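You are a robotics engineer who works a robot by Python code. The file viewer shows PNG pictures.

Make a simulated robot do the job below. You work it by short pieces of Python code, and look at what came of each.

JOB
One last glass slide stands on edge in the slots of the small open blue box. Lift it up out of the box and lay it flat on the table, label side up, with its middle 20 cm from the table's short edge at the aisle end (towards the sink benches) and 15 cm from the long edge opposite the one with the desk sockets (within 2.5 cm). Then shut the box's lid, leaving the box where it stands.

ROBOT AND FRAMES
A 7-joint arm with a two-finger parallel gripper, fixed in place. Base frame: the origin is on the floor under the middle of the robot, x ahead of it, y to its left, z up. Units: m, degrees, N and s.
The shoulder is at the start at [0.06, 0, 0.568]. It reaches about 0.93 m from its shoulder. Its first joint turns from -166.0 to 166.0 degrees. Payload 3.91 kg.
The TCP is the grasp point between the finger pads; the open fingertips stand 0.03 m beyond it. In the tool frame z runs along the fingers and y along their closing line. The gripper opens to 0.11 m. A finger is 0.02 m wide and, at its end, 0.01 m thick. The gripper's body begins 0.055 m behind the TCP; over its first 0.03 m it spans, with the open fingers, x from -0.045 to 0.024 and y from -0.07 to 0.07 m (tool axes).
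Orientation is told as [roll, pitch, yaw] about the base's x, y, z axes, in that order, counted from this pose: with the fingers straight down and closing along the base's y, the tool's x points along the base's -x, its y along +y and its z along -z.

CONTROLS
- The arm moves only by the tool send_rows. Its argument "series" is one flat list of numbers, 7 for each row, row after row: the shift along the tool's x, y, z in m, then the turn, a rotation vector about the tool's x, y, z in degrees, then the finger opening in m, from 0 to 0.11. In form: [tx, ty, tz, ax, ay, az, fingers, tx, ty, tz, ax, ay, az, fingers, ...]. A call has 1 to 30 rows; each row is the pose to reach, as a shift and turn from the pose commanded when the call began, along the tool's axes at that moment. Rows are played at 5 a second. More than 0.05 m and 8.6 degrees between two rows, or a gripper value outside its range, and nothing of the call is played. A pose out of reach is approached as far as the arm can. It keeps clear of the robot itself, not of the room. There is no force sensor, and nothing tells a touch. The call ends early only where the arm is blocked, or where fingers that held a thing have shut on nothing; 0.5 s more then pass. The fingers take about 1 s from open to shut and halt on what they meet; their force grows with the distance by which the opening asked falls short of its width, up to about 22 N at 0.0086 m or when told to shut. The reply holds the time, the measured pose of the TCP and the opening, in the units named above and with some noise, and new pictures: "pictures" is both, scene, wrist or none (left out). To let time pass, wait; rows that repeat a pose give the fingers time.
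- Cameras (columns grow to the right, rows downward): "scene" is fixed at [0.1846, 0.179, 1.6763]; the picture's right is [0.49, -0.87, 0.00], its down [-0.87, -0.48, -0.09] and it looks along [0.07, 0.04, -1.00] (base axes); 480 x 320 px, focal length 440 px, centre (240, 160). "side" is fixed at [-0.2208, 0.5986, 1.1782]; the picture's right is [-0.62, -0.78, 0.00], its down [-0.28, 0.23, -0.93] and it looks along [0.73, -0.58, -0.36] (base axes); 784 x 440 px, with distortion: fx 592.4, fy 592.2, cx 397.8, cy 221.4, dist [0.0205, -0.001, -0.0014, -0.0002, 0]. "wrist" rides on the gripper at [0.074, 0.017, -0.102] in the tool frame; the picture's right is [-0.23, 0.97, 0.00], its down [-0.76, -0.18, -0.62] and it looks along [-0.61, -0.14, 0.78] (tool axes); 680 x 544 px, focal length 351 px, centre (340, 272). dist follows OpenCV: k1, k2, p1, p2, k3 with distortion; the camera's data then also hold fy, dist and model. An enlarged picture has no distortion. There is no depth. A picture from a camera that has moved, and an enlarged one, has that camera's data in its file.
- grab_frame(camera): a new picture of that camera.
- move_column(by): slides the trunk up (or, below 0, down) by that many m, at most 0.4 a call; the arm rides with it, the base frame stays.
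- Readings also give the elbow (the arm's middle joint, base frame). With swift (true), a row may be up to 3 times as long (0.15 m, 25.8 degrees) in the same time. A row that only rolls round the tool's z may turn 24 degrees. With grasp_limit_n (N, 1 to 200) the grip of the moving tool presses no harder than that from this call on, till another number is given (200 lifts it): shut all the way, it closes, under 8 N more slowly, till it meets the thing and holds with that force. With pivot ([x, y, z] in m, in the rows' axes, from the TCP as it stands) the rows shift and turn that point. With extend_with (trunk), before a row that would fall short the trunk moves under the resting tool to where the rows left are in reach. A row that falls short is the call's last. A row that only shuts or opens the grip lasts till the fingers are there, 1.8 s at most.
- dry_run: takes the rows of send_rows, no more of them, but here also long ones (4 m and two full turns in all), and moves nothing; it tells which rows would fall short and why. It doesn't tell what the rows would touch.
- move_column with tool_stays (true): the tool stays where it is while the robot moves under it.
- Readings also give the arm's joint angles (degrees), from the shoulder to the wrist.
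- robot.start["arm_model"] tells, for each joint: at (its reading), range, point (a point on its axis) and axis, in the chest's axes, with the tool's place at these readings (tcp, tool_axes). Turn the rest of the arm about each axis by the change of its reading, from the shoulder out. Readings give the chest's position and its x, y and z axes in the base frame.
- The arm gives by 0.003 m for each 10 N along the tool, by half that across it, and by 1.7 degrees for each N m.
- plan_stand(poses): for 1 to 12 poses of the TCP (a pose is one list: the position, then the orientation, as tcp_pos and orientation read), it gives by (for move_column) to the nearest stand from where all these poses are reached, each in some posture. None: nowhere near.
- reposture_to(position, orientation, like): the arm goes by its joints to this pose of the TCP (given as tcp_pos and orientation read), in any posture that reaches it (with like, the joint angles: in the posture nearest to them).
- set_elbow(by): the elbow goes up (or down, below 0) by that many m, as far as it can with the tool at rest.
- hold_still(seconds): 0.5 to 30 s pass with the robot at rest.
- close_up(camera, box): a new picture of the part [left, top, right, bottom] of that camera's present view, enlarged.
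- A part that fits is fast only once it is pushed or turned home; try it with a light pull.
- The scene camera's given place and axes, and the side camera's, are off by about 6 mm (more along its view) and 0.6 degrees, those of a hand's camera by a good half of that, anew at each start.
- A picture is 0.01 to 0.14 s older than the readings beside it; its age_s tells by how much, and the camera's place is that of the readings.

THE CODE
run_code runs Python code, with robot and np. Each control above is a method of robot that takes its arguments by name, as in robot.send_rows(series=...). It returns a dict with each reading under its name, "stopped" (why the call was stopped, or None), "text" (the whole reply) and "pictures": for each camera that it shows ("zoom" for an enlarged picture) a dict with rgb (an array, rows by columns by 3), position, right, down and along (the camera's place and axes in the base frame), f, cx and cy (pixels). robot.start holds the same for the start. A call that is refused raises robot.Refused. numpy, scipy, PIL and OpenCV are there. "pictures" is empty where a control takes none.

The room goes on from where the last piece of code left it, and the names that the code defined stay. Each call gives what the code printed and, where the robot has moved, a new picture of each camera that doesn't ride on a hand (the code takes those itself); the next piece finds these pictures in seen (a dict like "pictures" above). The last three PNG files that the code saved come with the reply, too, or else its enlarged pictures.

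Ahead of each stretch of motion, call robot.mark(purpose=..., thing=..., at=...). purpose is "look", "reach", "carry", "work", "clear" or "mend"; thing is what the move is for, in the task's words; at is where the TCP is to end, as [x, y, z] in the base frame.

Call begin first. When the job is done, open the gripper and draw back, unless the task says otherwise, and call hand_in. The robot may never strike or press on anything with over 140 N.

Request:
begin()

```text
The code runs in /workdir/runs/start0.
clock: 0.0
tcp_pos: [0.4401, -0.0866, 0.8309]
orientation: [0.0, 0.1, 0.0]
finger_gap: 0.1101
joint angles: [7.6, 2.5, -5.6, 77.6, 0.3, 99.8, -13.1]
elbow: [0.1094, -0.0106, 0.9391]
trunk travel left (down, up): [-0.123, 0.067]
chest position: [-0.0005, -0.0008, 0.5671]
chest axes: [[1.0, 0.0, -0.0013], [0.0, 1.0, -0.0007], [0.0013, 0.0007, 1.0]]
at 0 s; pictures: scene, side
```

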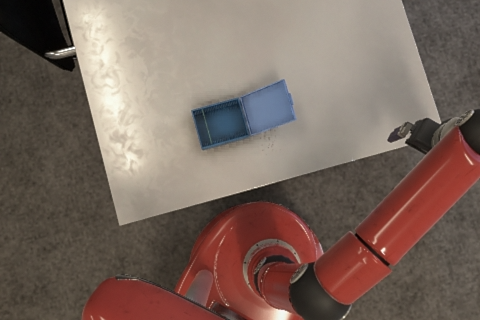

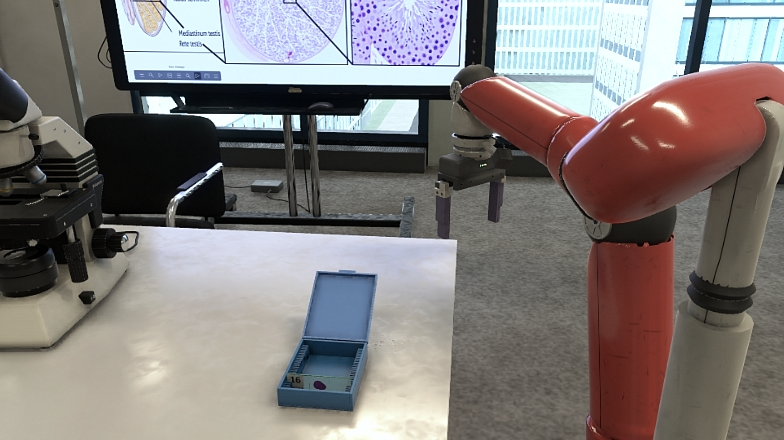

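```python
print(robot.start.keys())
print(robot.start['text'])
print(robot.start['arm_model'])
from PIL import Image
import cv2
def sv(name, rgb, s=1):
    im=Image.fromarray(np.asarray(rgb).astype(np.uint8))
    if s!=1: im=im.resize((int(im.width*s),int(im.height*s)),Image.LANCZOS)
    im.save(name)
r=robot.grab_frame(camera='wrist'); print(r['text']); 
w0=r['pictures']['wrist']; print({k:v for k,v in w0.items() if k!='rgb'})
sv('w0.png',w0['rgb'])
r=robot.close_up(camera='side',box=[250,255,410,425]); z1=r['pictures']['zoom']; print({k:v for k,v in z1.items() if k!='rgb'}, z1['rgb'].shape); sv('z1.png',z1['rgb'])
r=robot.close_up(camera='scene',box=[180,65,310,165]); z2=r['pictures']['zoom']; print({k:v for k,v in z2.items() if k!='rgb'}, z2['rgb'].shape); sv('z2.png',z2['rgb'])
```

```text
dict_keys(['stopped', 'text', 'clock', 'tcp_pos', 'orientation', 'finger_gap', 'joint angles', 'elbow', 'trunk travel left (down, up)', 'chest position', 'chest axes', 'pictures', 'arm_model'])
clock: 0.0
tcp_pos: [0.4401, -0.0866, 0.8309]
orientation: [0.0, 0.1, 0.0]
finger_gap: 0.1101
joint angles: [7.6, 2.5, -5.6, 77.6, 0.3, 99.8, -13.1]
elbow: [0.1094, -0.0106, 0.9391]
trunk travel left (down, up): [-0.123, 0.067]
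chest position: [-0.0005, -0.0008, 0.5671]
chest axes: [[1.0, 0.0, -0.0013], [0.0, 1.0, -0.0007], [0.0013, 0.0007, 1.0]]
{'at': [7.56, 2.54, -5.6, 77.64, 0.25, 99.82, -13.12], 'range': [[-164.0, 164.0], [-84.0, 118.0], [-147.0, 147.0], [2.0, 147.0], [-164.0, 164.0], [-115.0, 115.0], [-172.0, 172.0]], 'point': [[0.0595, -0.0003, -0.1672], [0.0593, -0.0004, 0.0003], [0.0641, -0.0012, 0.1125], [0.1122, -0.0115, 0.3727], [0.212, -0.0346, 0.4292], [0.4375, -0.0872, 0.4696], [0.4376, -0.0872, 0.3996]], 'axis': [[0.0013, 0.0007, -1.0], [0.1316, 0.9913, 0.0009], [0.0426, -0.0066, 0.9991], [0.2276, 0.9737, -0.0033], [0.9594, -0.2237, 0.1718], [0.2269, 0.9739, 0.001], [0.0015, 0.0007, -1.0]], 'slides': [False, False, False, False, False, False, False], 'tcp': [0.4378, -0.0871, 0.2646], 'tool_axes': [[-1.0, -0.0001, -0.0015], [-0.0001, 1.0, 0.0007], [0.0015, 0.0007, -1.0]]}
taken
{'position': array([ 0.3661, -0.0687,  0.9335]), 'right': array([ 2.263e-01,  9.741e-01, -7.000e-04]), 'down': array([ 0.7618, -0.1766,  0.6233]), 'along': array([ 0.607 , -0.1417, -0.782 ]), 'f': 350.7, 'cx': 340.0, 'cy': 272.0, 'age_s': 0.079}
{'position': array([-0.2208,  0.5986,  1.1782]), 'right': array([-0.6231, -0.7822,  0.    ]), 'down': array([-0.2831,  0.2255, -0.9322]), 'along': array([ 0.7291, -0.5808, -0.3619]), 'f': 1547.0, 'cx': 568.7, 'cy': -87.9, 'age_s': 0.083} (443, 784, 3)
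{'position': array([0.1846, 0.179 , 1.6763]), 'right': array([ 0.4861, -0.8739,  0.    ]), 'down': array([-0.8707, -0.4843, -0.0858]), 'along': array([ 0.0749,  0.0417, -0.9963]), 'f': 1406.7, 'cx': 224.0, 'cy': 304.0, 'age_s': 0.084} (320, 480, 3)
at 0 s; pictures: w0.png, z1.png, z2.png
```

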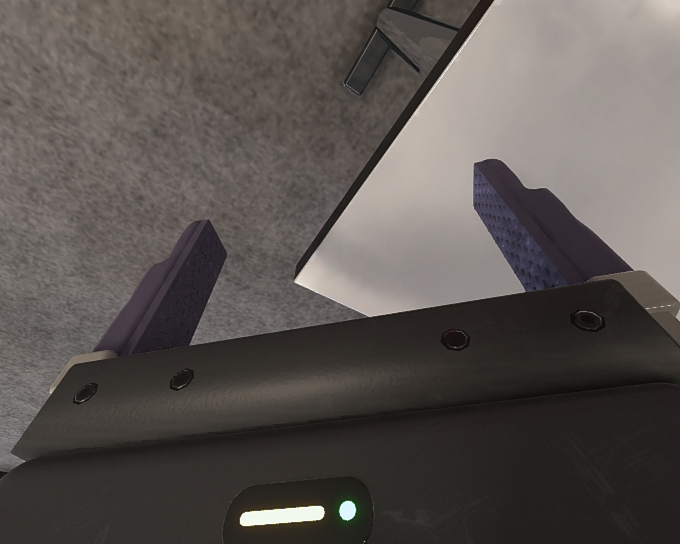

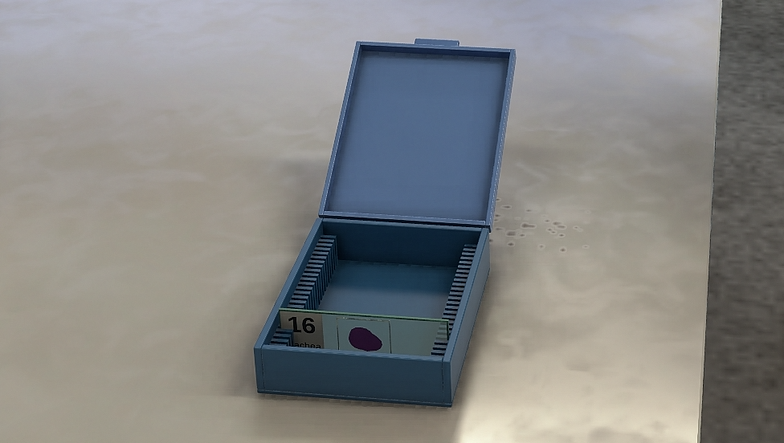

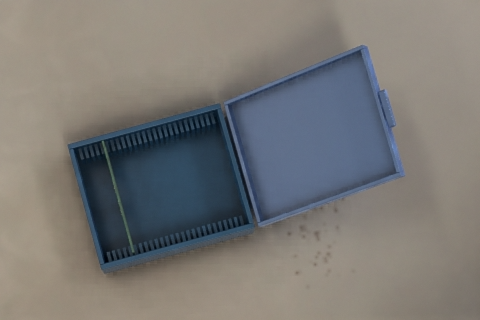

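```python
S=robot.start['pictures']
for k in S: print(k,{a:v for a,v in S[k].items() if a!='rgb'})
sv('scene0.png',S['scene']['rgb'],3)
sv('side0.png',S['side']['rgb'],2)
r=robot.close_up(camera='side',box=[270,335,400,415]); z3=r['pictures']['zoom']; print({k:v for k,v in z3.items() if k!='rgb'}, z3['rgb'].shape); sv('z3.png',z3['rgb'],2)
```

```text
scene {'position': array([0.1846, 0.179 , 1.6763]), 'right': array([ 0.4861, -0.8739,  0.    ]), 'down': array([-0.8707, -0.4843, -0.0858]), 'along': array([ 0.0749,  0.0417, -0.9963]), 'f': 439.6, 'cx': 240.0, 'cy': 160.0, 'age_s': 0.084}
wrist {'position': array([ 0.3661, -0.0687,  0.9335]), 'right': array([ 2.263e-01,  9.741e-01, -7.000e-04]), 'down': array([ 0.7618, -0.1766,  0.6233]), 'along': array([ 0.607 , -0.1417, -0.782 ]), 'f': 350.7, 'cx': 340.0, 'cy': 272.0, 'age_s': 0.079}
side {'position': array([-0.2208,  0.5986,  1.1782]), 'right': array([-0.6231, -0.7822,  0.    ]), 'down': array([-0.2831,  0.2255, -0.9322]), 'along': array([ 0.7291, -0.5808, -0.3619]), 'f': 592.4, 'cx': 397.8, 'cy': 221.4, 'fy': 592.2, 'dist': array([ 0.0205, -0.001 , -0.0014, -0.0002,  0.    ]), 'model': 'radial', 'age_s': 0.083}
{'position': array([-0.2208,  0.5986,  1.1782]), 'right': array([-0.6231, -0.7822,  0.    ]), 'down': array([-0.2831,  0.2255, -0.9322]), 'along': array([ 0.7291, -0.5808, -0.3619]), 'f': 3285.7, 'cx': 739.8, 'cy': -630.0, 'age_s': 0.083} (443, 784, 3)
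at 0 s; pictures: scene0.png, side0.png, z3.png
```

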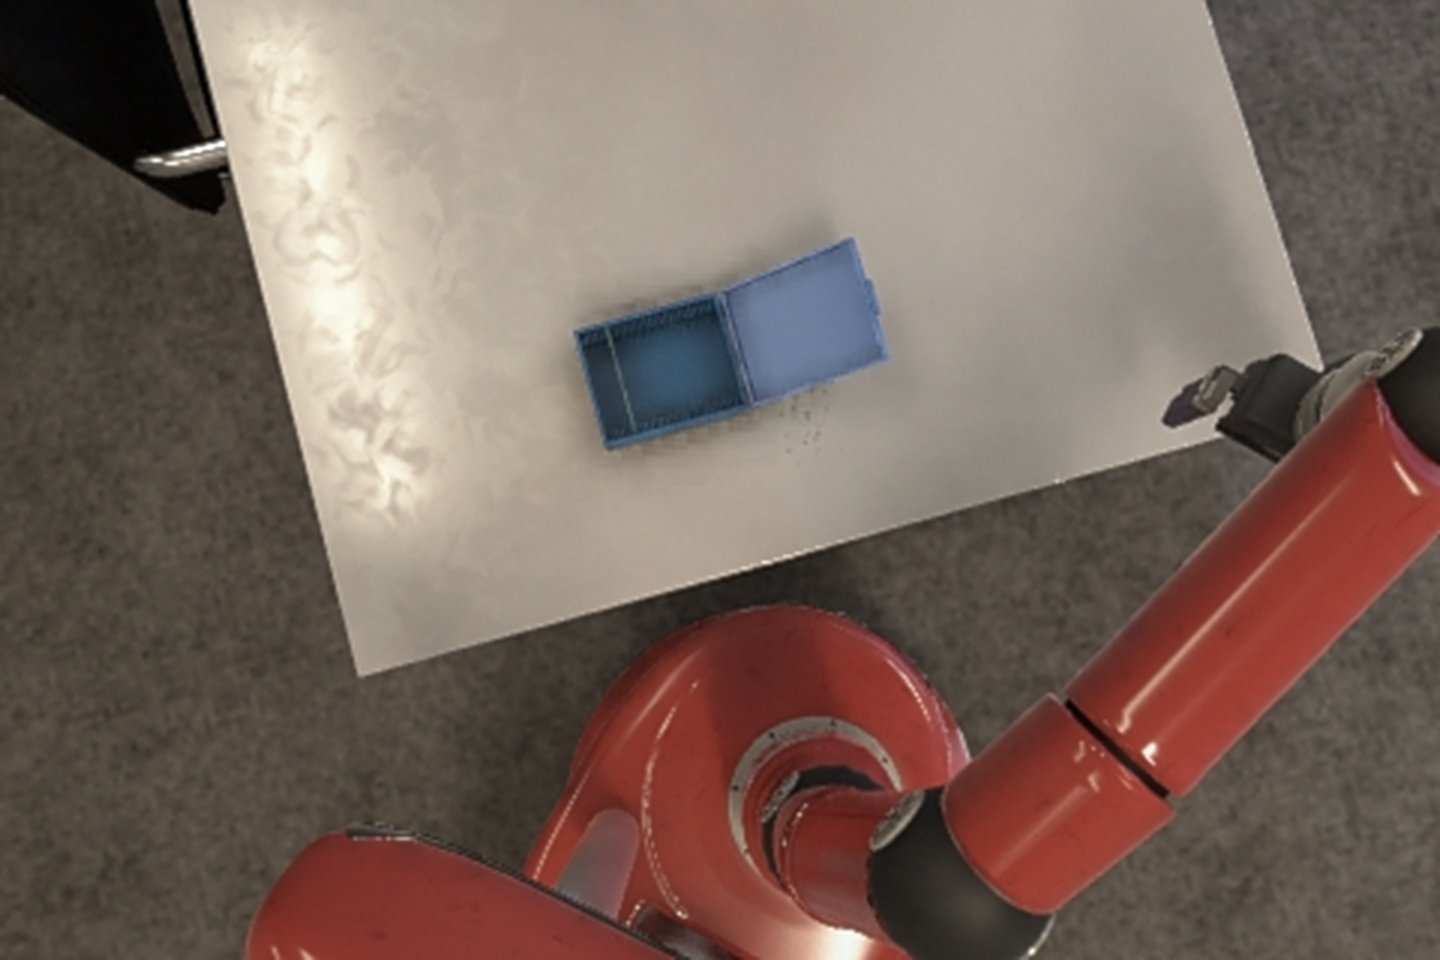

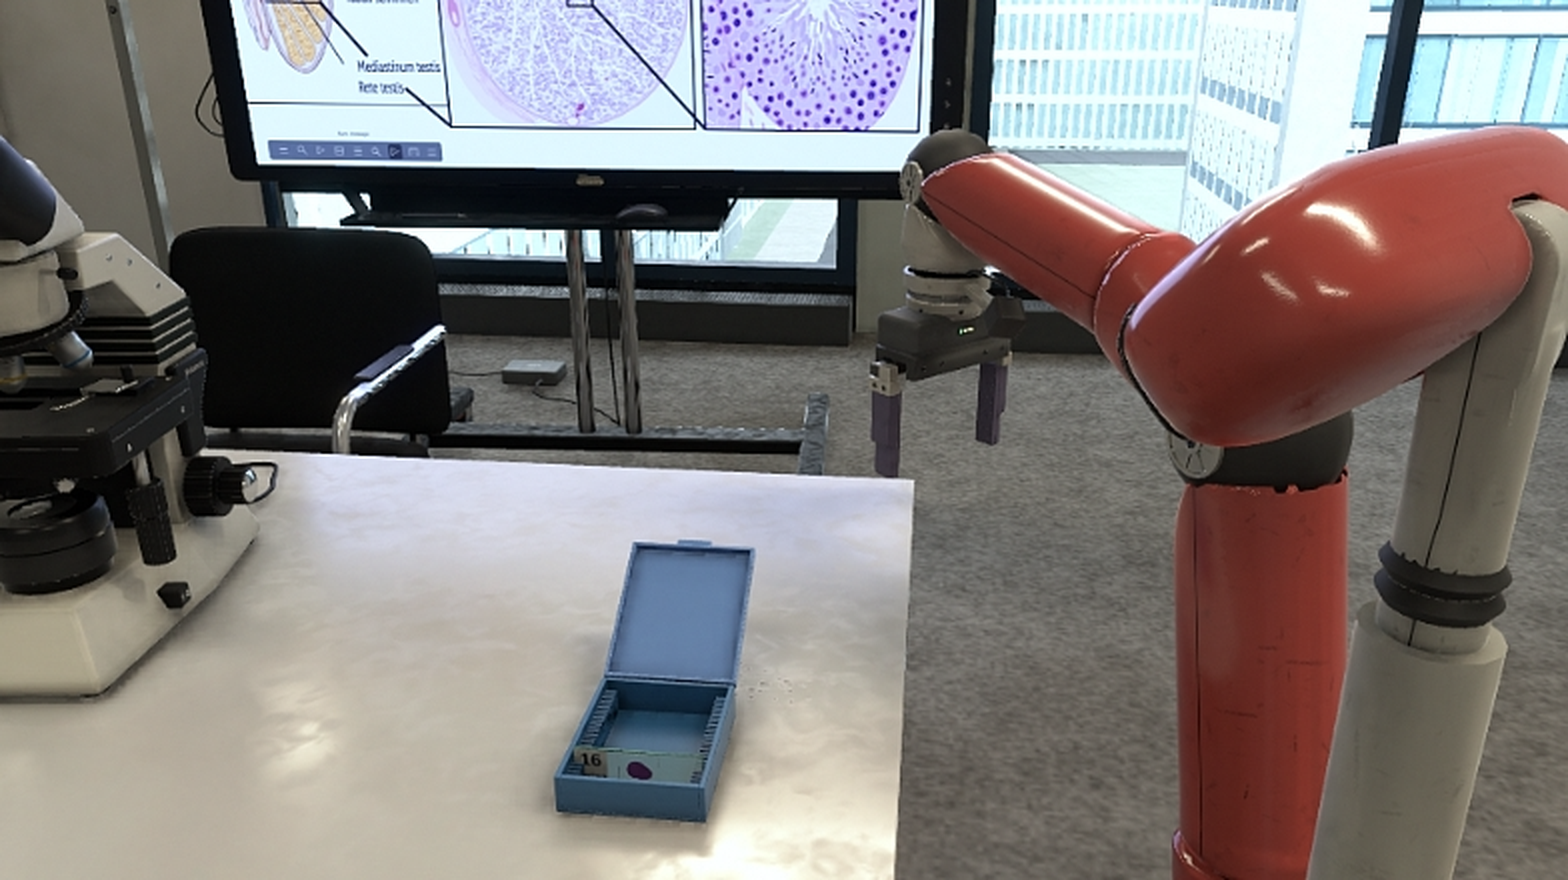

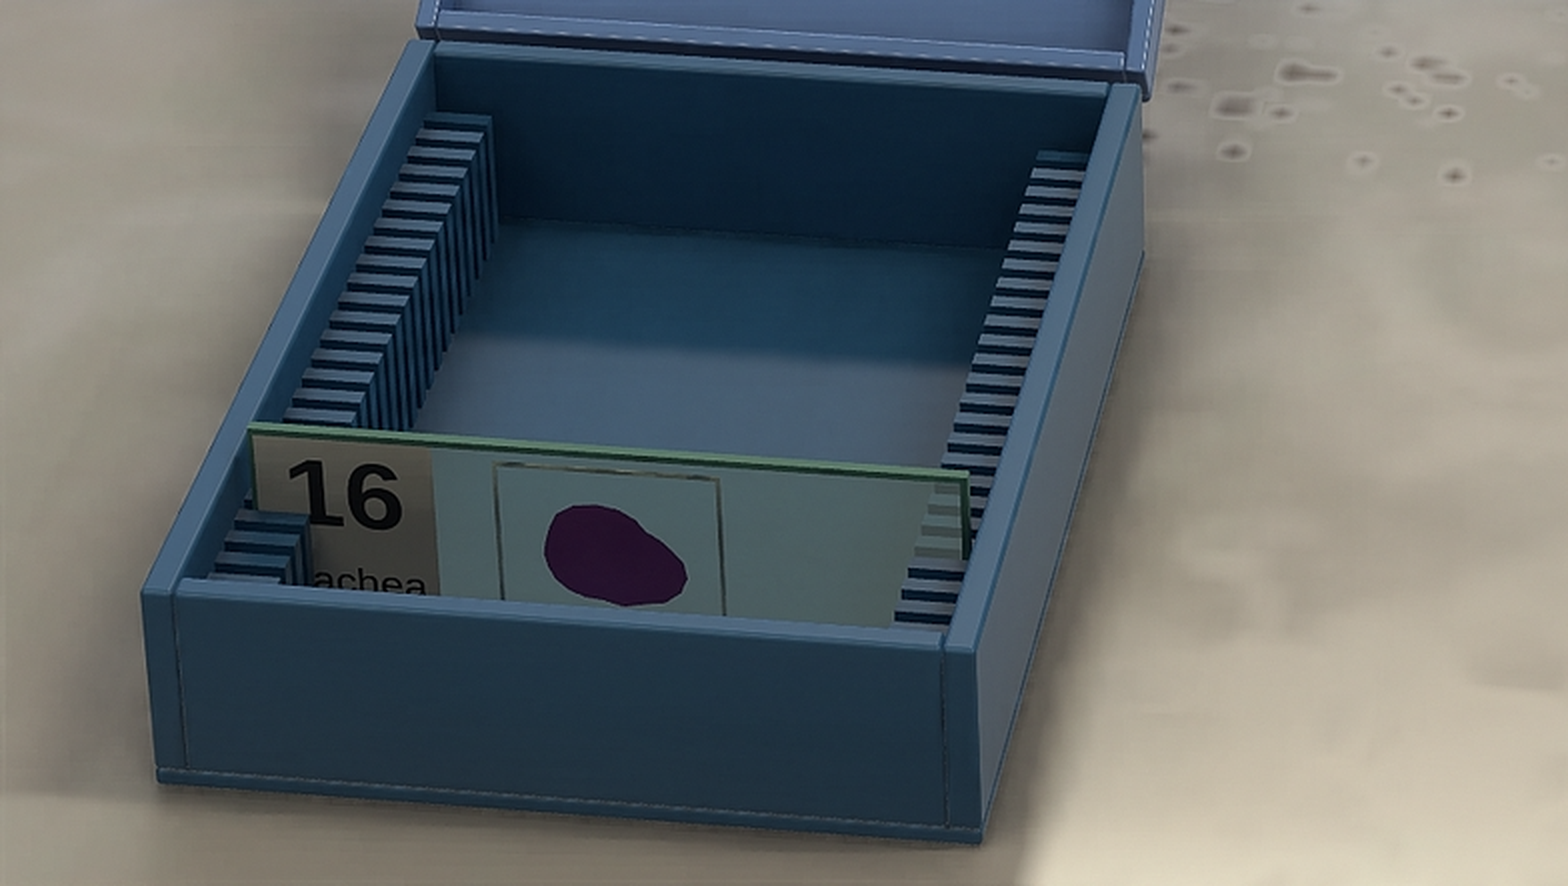

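```python
def cu(cam,box,name=None,s=1):
    r=robot.close_up(camera=cam,box=box); z=r['pictures']['zoom']
    if name: sv(name,z['rgb'],s)
    return z
z4=cu('scene',[180,95,264,151],'z4.png',3)
z5=cu('scene',[226,76,316,136],'z5.png',3)
z6=cu('side',[275,265,415,345],'z6.png',2)
for z in (z4,z5,z6): print(z['f'],z['cx'],z['cy'],z['rgb'].shape)
```

```text
2512.0 342.9 371.4 (320, 480, 3)
2344.5 74.7 448.0 (320, 480, 3)
3282.3 684.1 -241.8 (443, 784, 3)
at 0 s; pictures: z4.png, z5.png, z6.png
```

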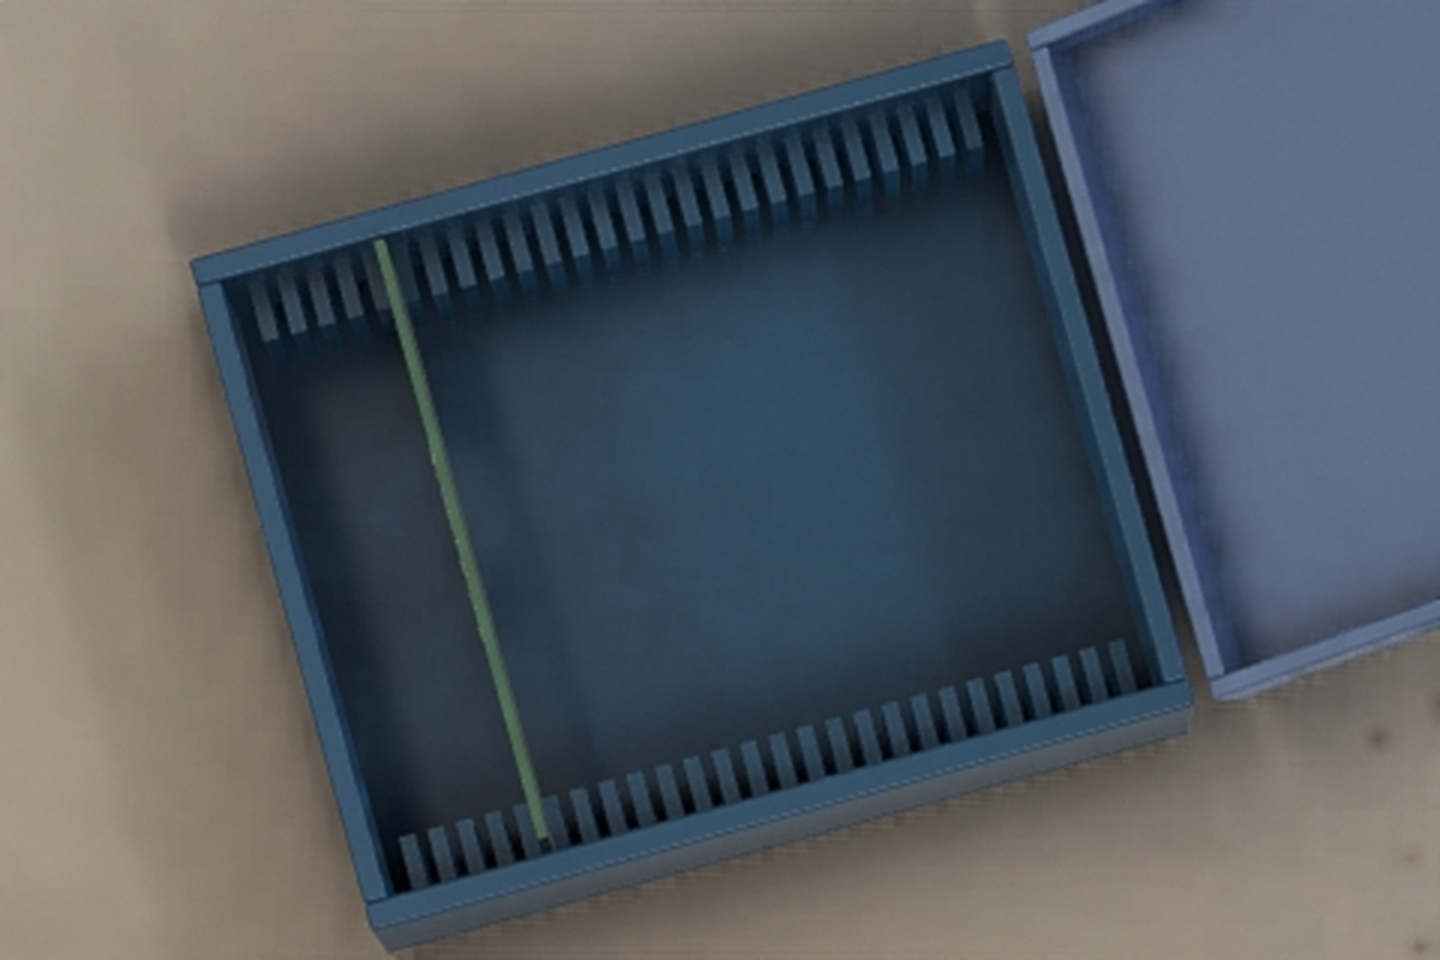

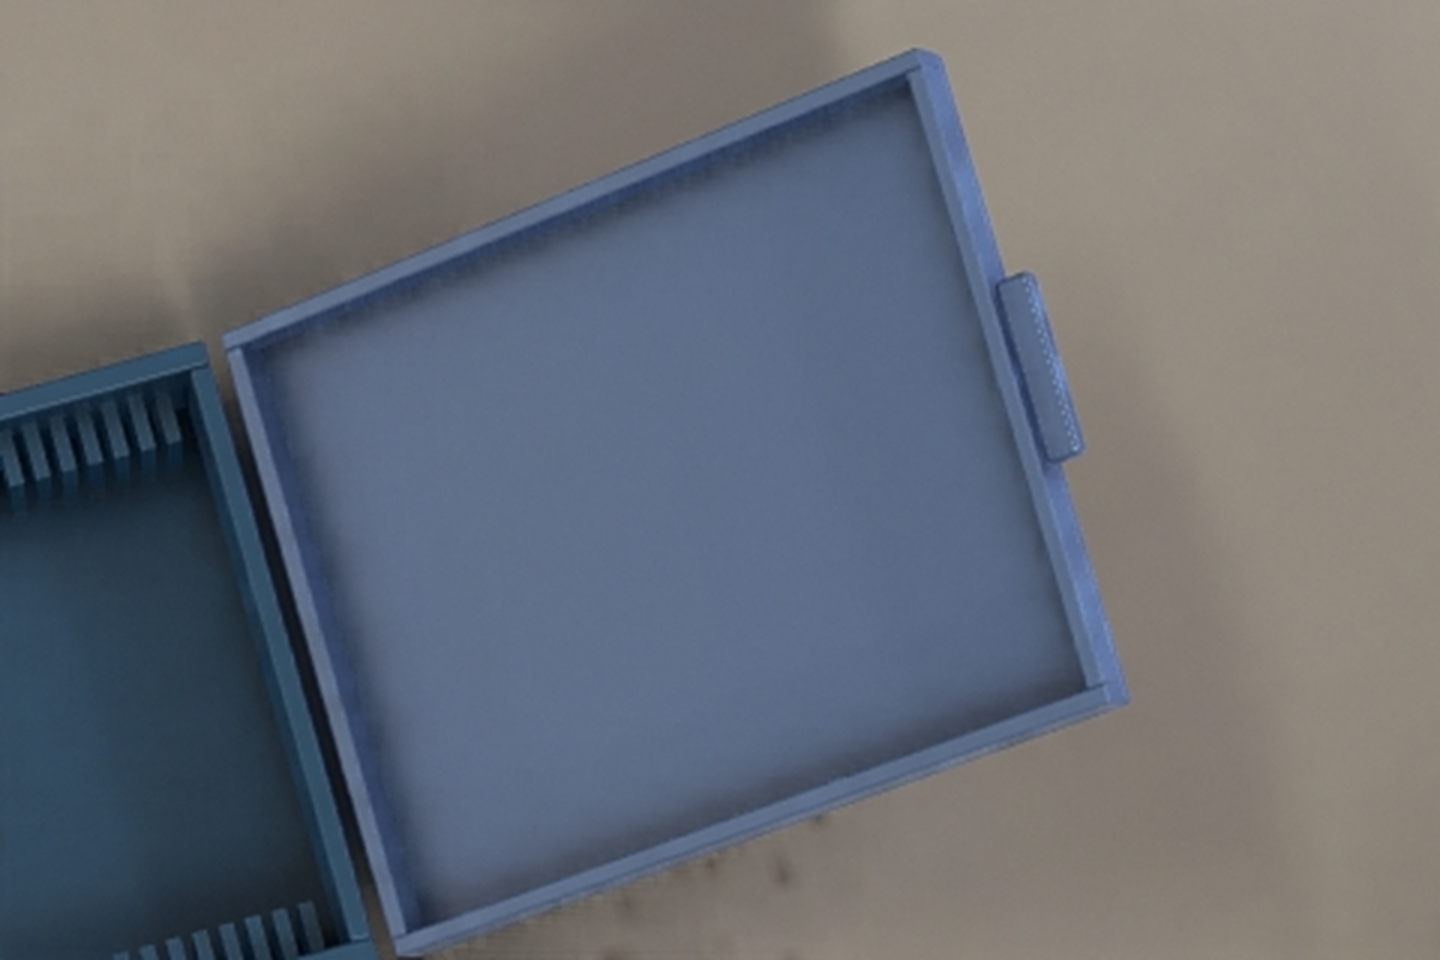

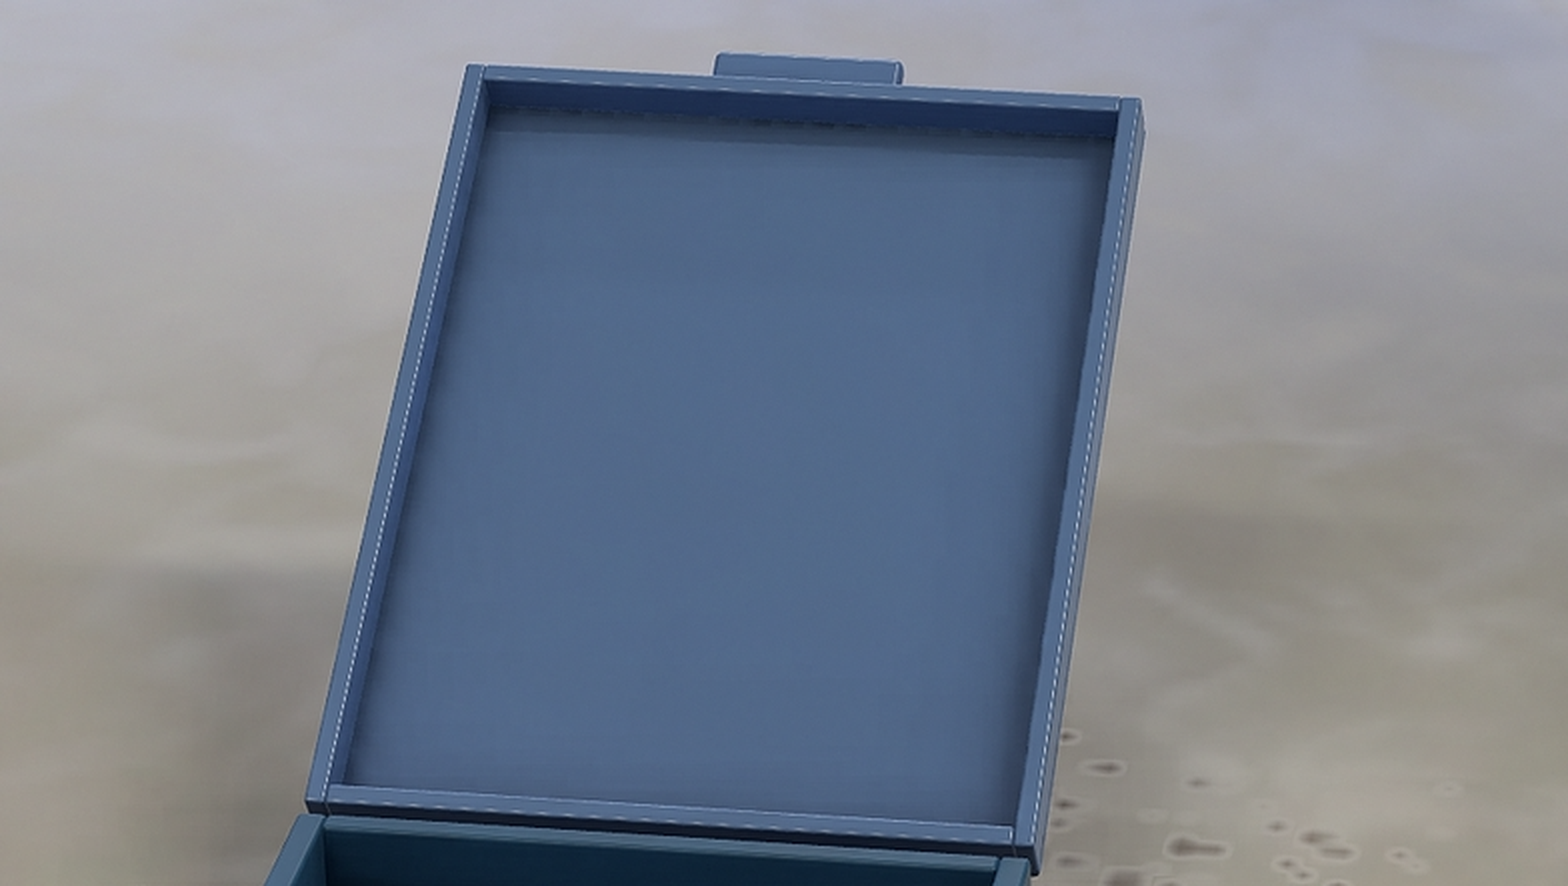

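```python
np.set_printoptions(precision=4,suppress=True,linewidth=160)
def ray(c,u,v,s=1):
    u=u/s; v=v/s
    if 'dist' in c:
        K=np.array([[c['f'],0,c['cx']],[0,c['fy'],c['cy']],[0,0,1]])
        x,y=cv2.undistortPoints(np.array([[[u,v]]],float),K,np.array(c['dist']))[0,0]
    else:
        x=(u-c['cx'])/c['f']; y=(v-c['cy'])/c['f']
    d=c['along']+x*c['right']+y*c['down']
    return np.array(c['position']),d/np.linalg.norm(d)
def tri(*rays):
    A=np.zeros((3,3));b=np.zeros(3)
    for p,d in rays:
        M=np.eye(3)-np.outer(d,d);A+=M;b+=M@p
    X=np.linalg.solve(A,b)
    return X,[round(float(np.linalg.norm(np.cross(X-p,d))),4) for p,d in rays]
def onz(r,z):
    p,d=r; return p+d*(z-p[2])/d[2]
def proj(c,X,s=1):
    d=np.array(X)-c['position']
    return np.array([c['cx']+c['f']*(d@c['right'])/(d@c['along']),c['cy']+c['f']*(d@c['down'])/(d@c['along'])])*s
obs={
'FL':((z4,191,262,3),(z3,141,592,2)),
'FR':((z4,371,929,3),(z3,976,651,2)),
'BL':((z4,1005,39,3),(z3,409,41,2)),
'BR':((z4,1192,703,3),(z3,1140,86,2)),
'sL':((z4,380,241,3),(z3,249,427,2)),
'sR':((z4,543,837,3),(z3,968,474,2)),
'FRb':((z4,390,953,3),(z3,982,843,2)),
'BRb':((z4,1189,733,3),(z3,1145,258,2)),
'lidTL':((z5,917,48,3),(z6,467,65,2)),
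'lidTR':((z5,1111,704,3),(z6,1140,100,2)),
'lidBL':((z5,222,334,3),(z6,305,800,2)),
'lidBR':((z5,399,953,3),(z6,1035,846,2)),
}
P={}
for k,(a,b) in obs.items():
    X,e=tri(ray(*a),ray(*b));P[k]=X;print(k,X,e)
for a,b in [('FL','FR'),('BL','BR'),('FL','BL'),('FR','BR'),('sL','sR'),('lidTL','lidTR'),('lidTL','lidBL'),('lidTR','lidBR')]:
    d=P[b]-P[a];print(a,b,d,np.linalg.norm(d),np.degrees(np.arctan2(d[1],d[0])))
# table corner
print(tri(ray(S['side'],913,480,2),ray(w0,294,282)))
for zt in (0.75,0.76,0.77):
    print(zt)
    pts=[onz(ray(S['scene'],u,v,3),zt) for u,v in [(359,676),(190,0),(1215,437),(1207,0),(1322,368)]]
    print(np.array(pts)); print(onz(ray(S['side'],913,480,2),zt),onz(ray(w0,294,282),zt))
```

```text
FL [0.2958 0.3593 0.7618] [0.001, 0.001]
FR [0.2347 0.299  0.7625] [0.0008, 0.0008]
BL [0.3692 0.2857 0.7611] [0.0014, 0.0014]
BR [0.3081 0.2254 0.7617] [0.0013, 0.0013]
sL [0.3089 0.3396 0.7656] [0.001, 0.001]
sR [0.2545 0.286  0.7664] [0.0011, 0.0011]
FRb [0.2346 0.2988 0.7388] [0.0011, 0.0011]
BRb [0.3078 0.2252 0.7385] [0.0015, 0.0015]
lidTL [0.4351 0.2198 0.8127] [0.0016, 0.0016]
lidTR [0.374  0.159  0.8127] [0.0018, 0.0018]
lidBL [0.3712 0.2838 0.7615] [0.0014, 0.0014]
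lidBR [0.3102 0.2232 0.7617] [0.0012, 0.0012]
FL FR [-0.0611 -0.0603  0.0007] 0.08586683541784647 -135.40312540442062
BL BR [-0.0611 -0.0604  0.0006] 0.0859094743815665 -135.3675098348786
FL BL [ 0.0734 -0.0736 -0.0007] 0.10394766690370674 -45.06397149076664
FR BR [ 0.0734 -0.0737 -0.0008] 0.10400174172940956 -45.08811053585743
sL sR [-0.0543 -0.0536  0.0007] 0.0763381390616113 -135.361207537049
lidTL lidTR [-0.0611 -0.0608  0.    ] 0.08620193432761473 -135.1450829062927
lidTL lidBL [-0.0639  0.064  -0.0511] 0.10388440954274884 134.98849422929158
lidTR lidBR [-0.0637  0.0641 -0.051 ] 0.10380921840337462 134.8269588136804
(array([ 0.5236, -0.1396,  0.7346]), [0.0015, 0.0015])
0.75
[[ 0.0124  0.3708  0.75  ]
 [ 0.3732  0.7253  0.75  ]
 [ 0.451  -0.0732  0.75  ]
 [ 0.733   0.0785  0.75  ]
 [ 0.5318 -0.117   0.75  ]]
[ 0.5    -0.1142  0.75  ] [ 0.51   -0.1346  0.75  ]
0.76
[[ 0.0143  0.3687  0.76  ]
 [ 0.3711  0.7194  0.76  ]
 [ 0.4481 -0.0705  0.76  ]
 [ 0.727   0.0796  0.76  ]
 [ 0.5281 -0.1138  0.76  ]]
[ 0.4831 -0.0976  0.76  ] [ 0.5021 -0.131   0.76  ]
0.77
[[ 0.0161  0.3667  0.77  ]
 [ 0.3691  0.7135  0.77  ]
 [ 0.4453 -0.0678  0.77  ]
 [ 0.7211  0.0806  0.77  ]
 [ 0.5243 -0.1106  0.77  ]]
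[ 0.4663 -0.0809  0.77  ] [ 0.4943 -0.1274  0.77  ]
at 0 s; pictures: none, as the robot has not moved
```

```python
za=cu('side',[60,180,260,290],'za.png',2)
zb=cu('side',[0,60,260,360],'zb.png',2)
zc=cu('wrist',[320,0,680,200],'zc.png',2)
```

```text
at 0 s; pictures: za.png, zb.png, zc.png
```

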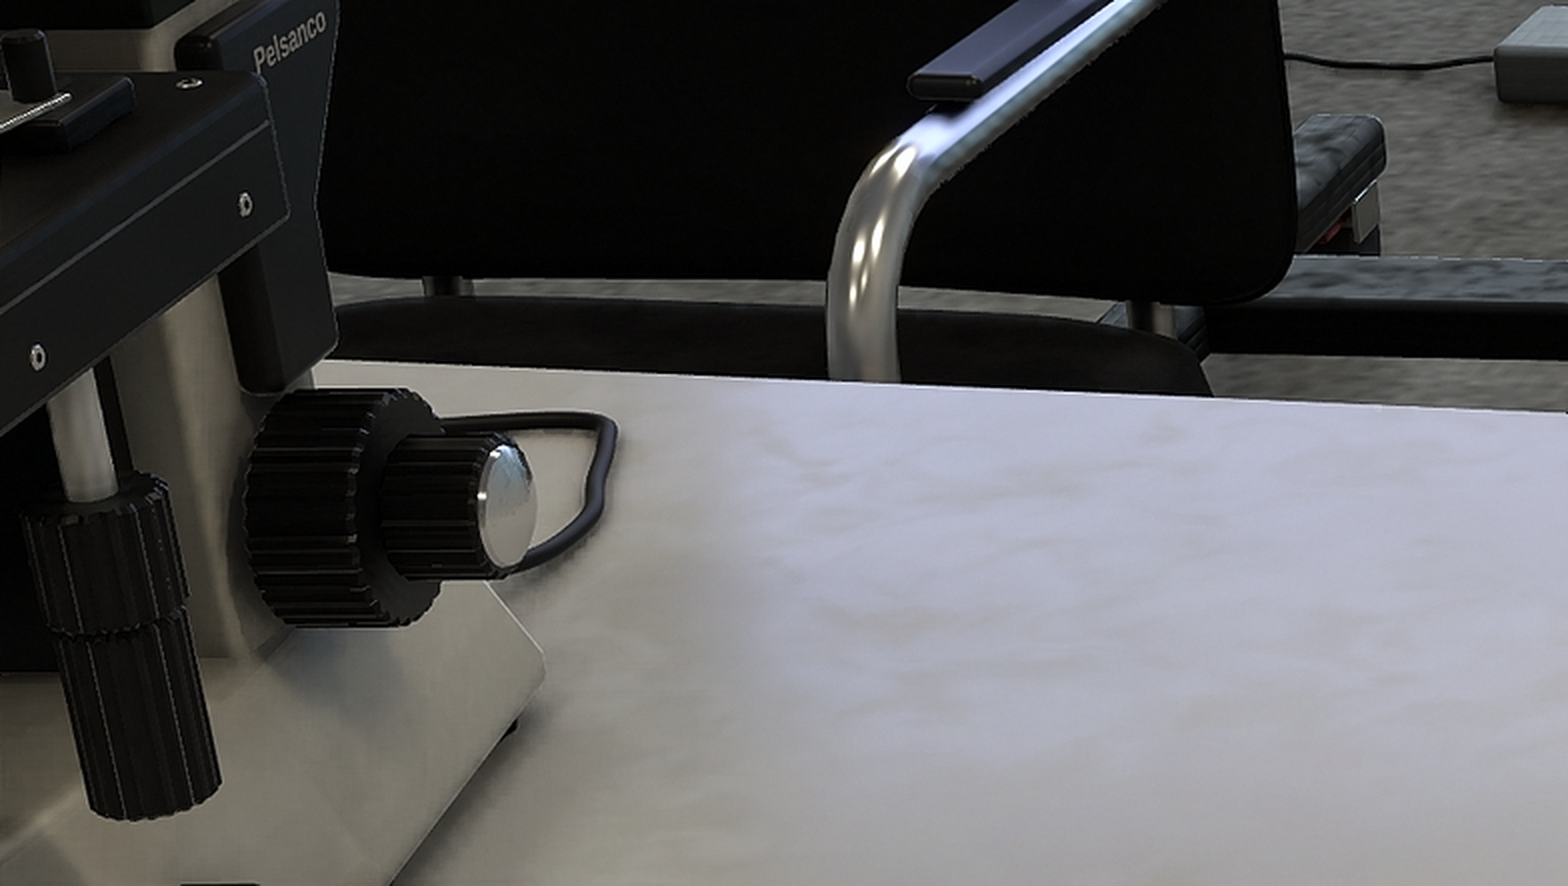

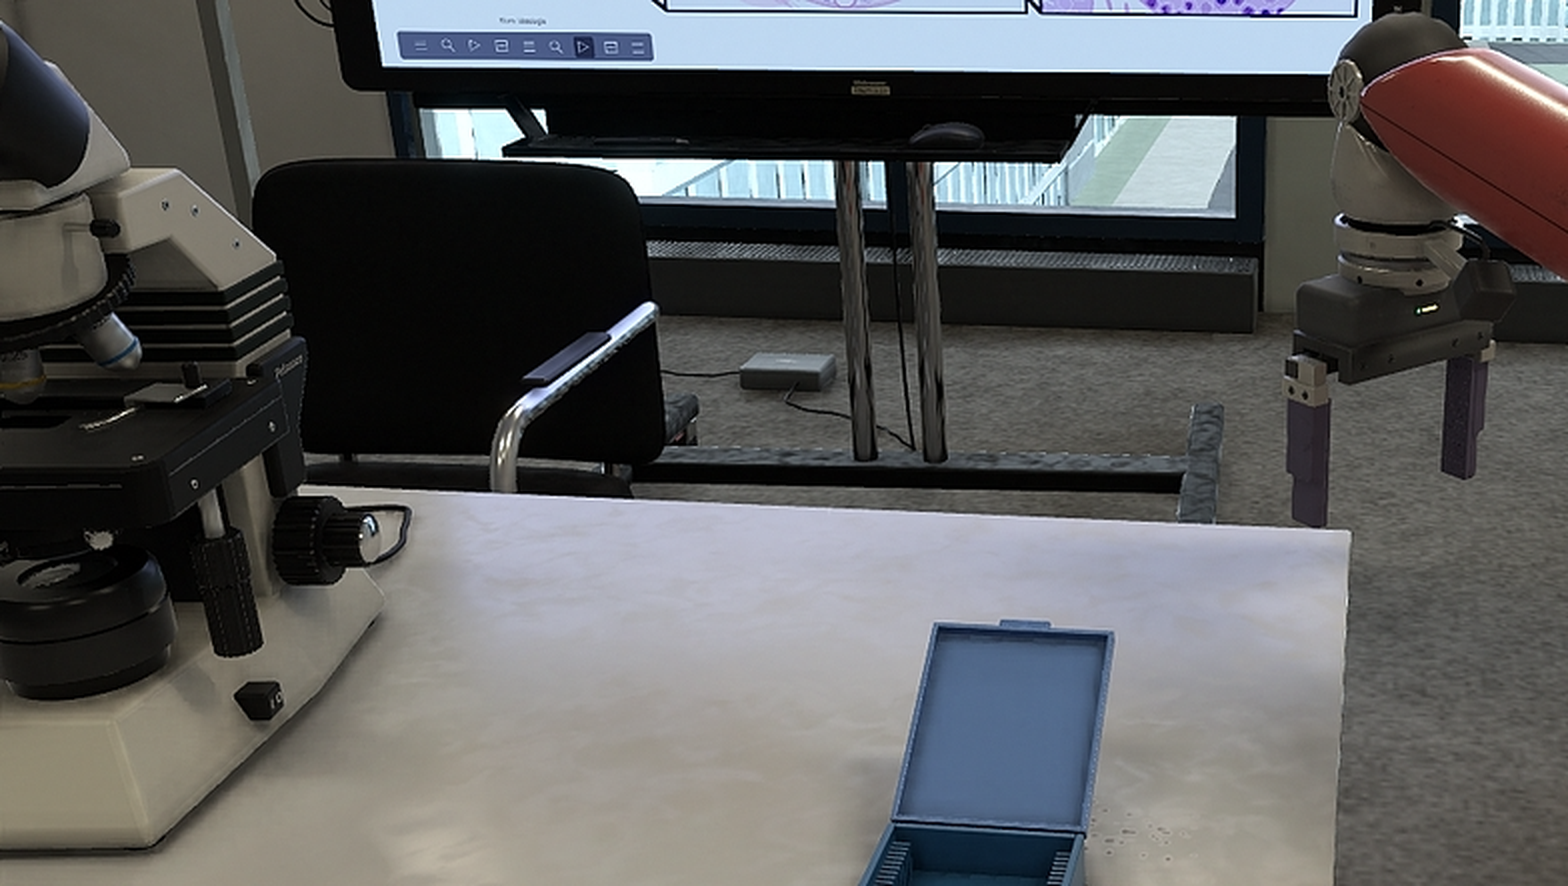

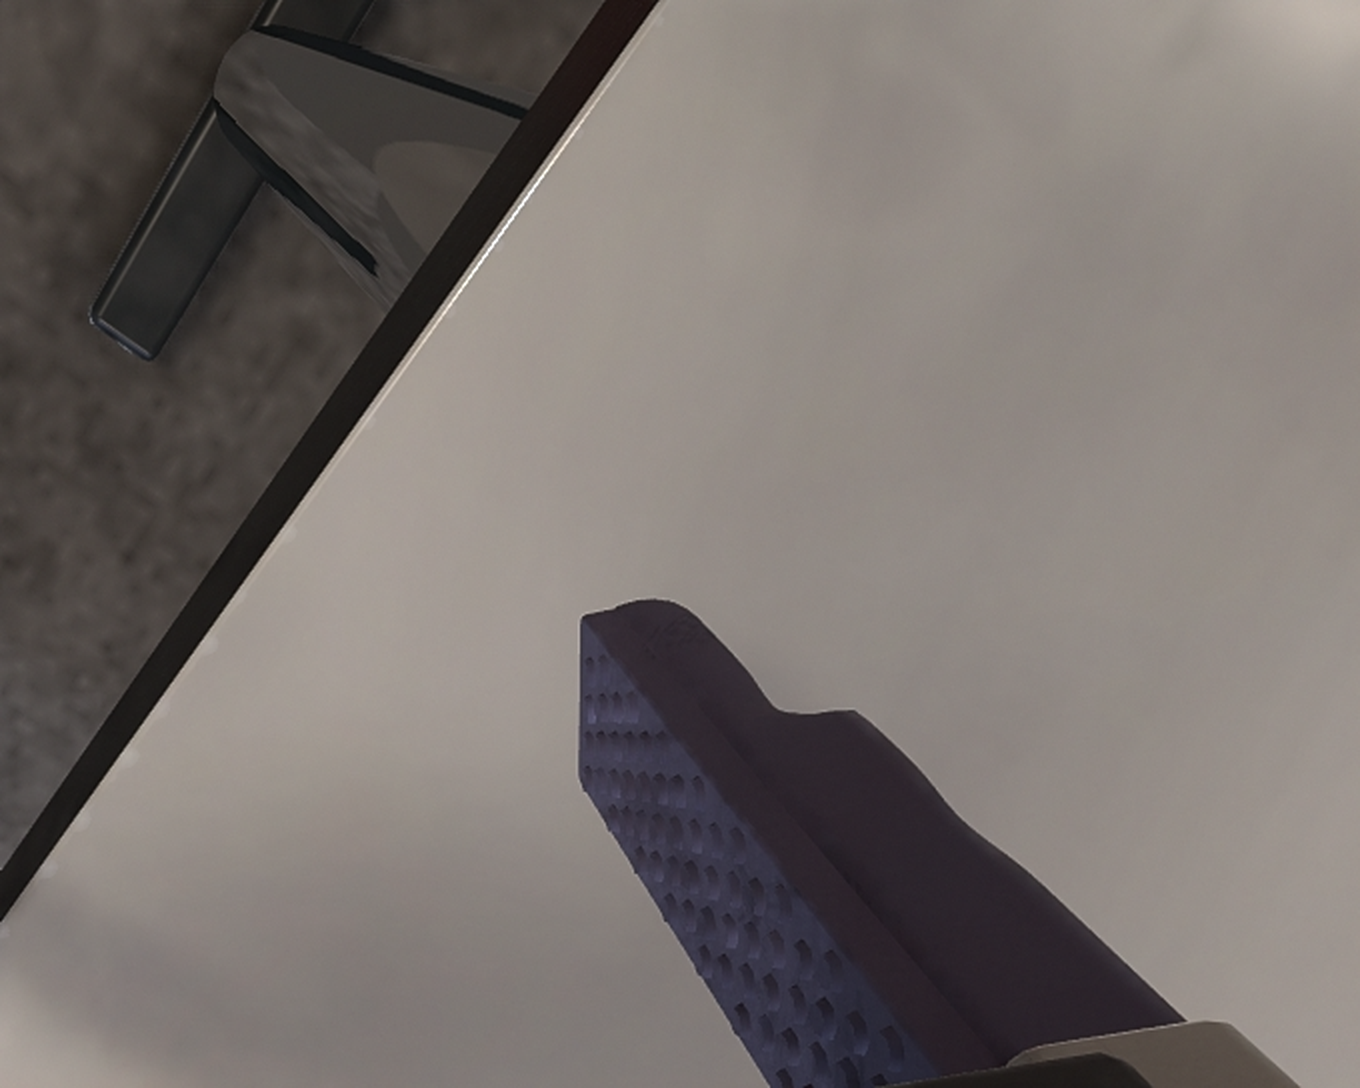

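```python
f1=cu('wrist',[130,195,270,307],'f1.png',2)
f2=cu('wrist',[440,135,580,247],'f2.png',2)
f3=cu('side',[400,165,540,245],'f3.png',2)
for z in (f1,f2,f3): print(z['f'],z['cx'],z['cy'],z['rgb'].shape,z['position'],z['right'],z['along'])
```

```text
1703.6 1020.0 374.0 (544, 680, 3) [ 0.3661 -0.0687  0.9335] [ 0.2263  0.9741 -0.0007] [ 0.607  -0.1417 -0.782 ]
1703.6 -485.7 665.4 (544, 680, 3) [ 0.3661 -0.0687  0.9335] [ 0.2263  0.9741 -0.0007] [ 0.607  -0.1417 -0.782 ]
3282.3 -7.6 312.3 (443, 784, 3) [-0.2208  0.5986  1.1782] [-0.6231 -0.7822  0.    ] [ 0.7291 -0.5808 -0.3619]
at 0 s; pictures: f1.png, f2.png, f3.png
```

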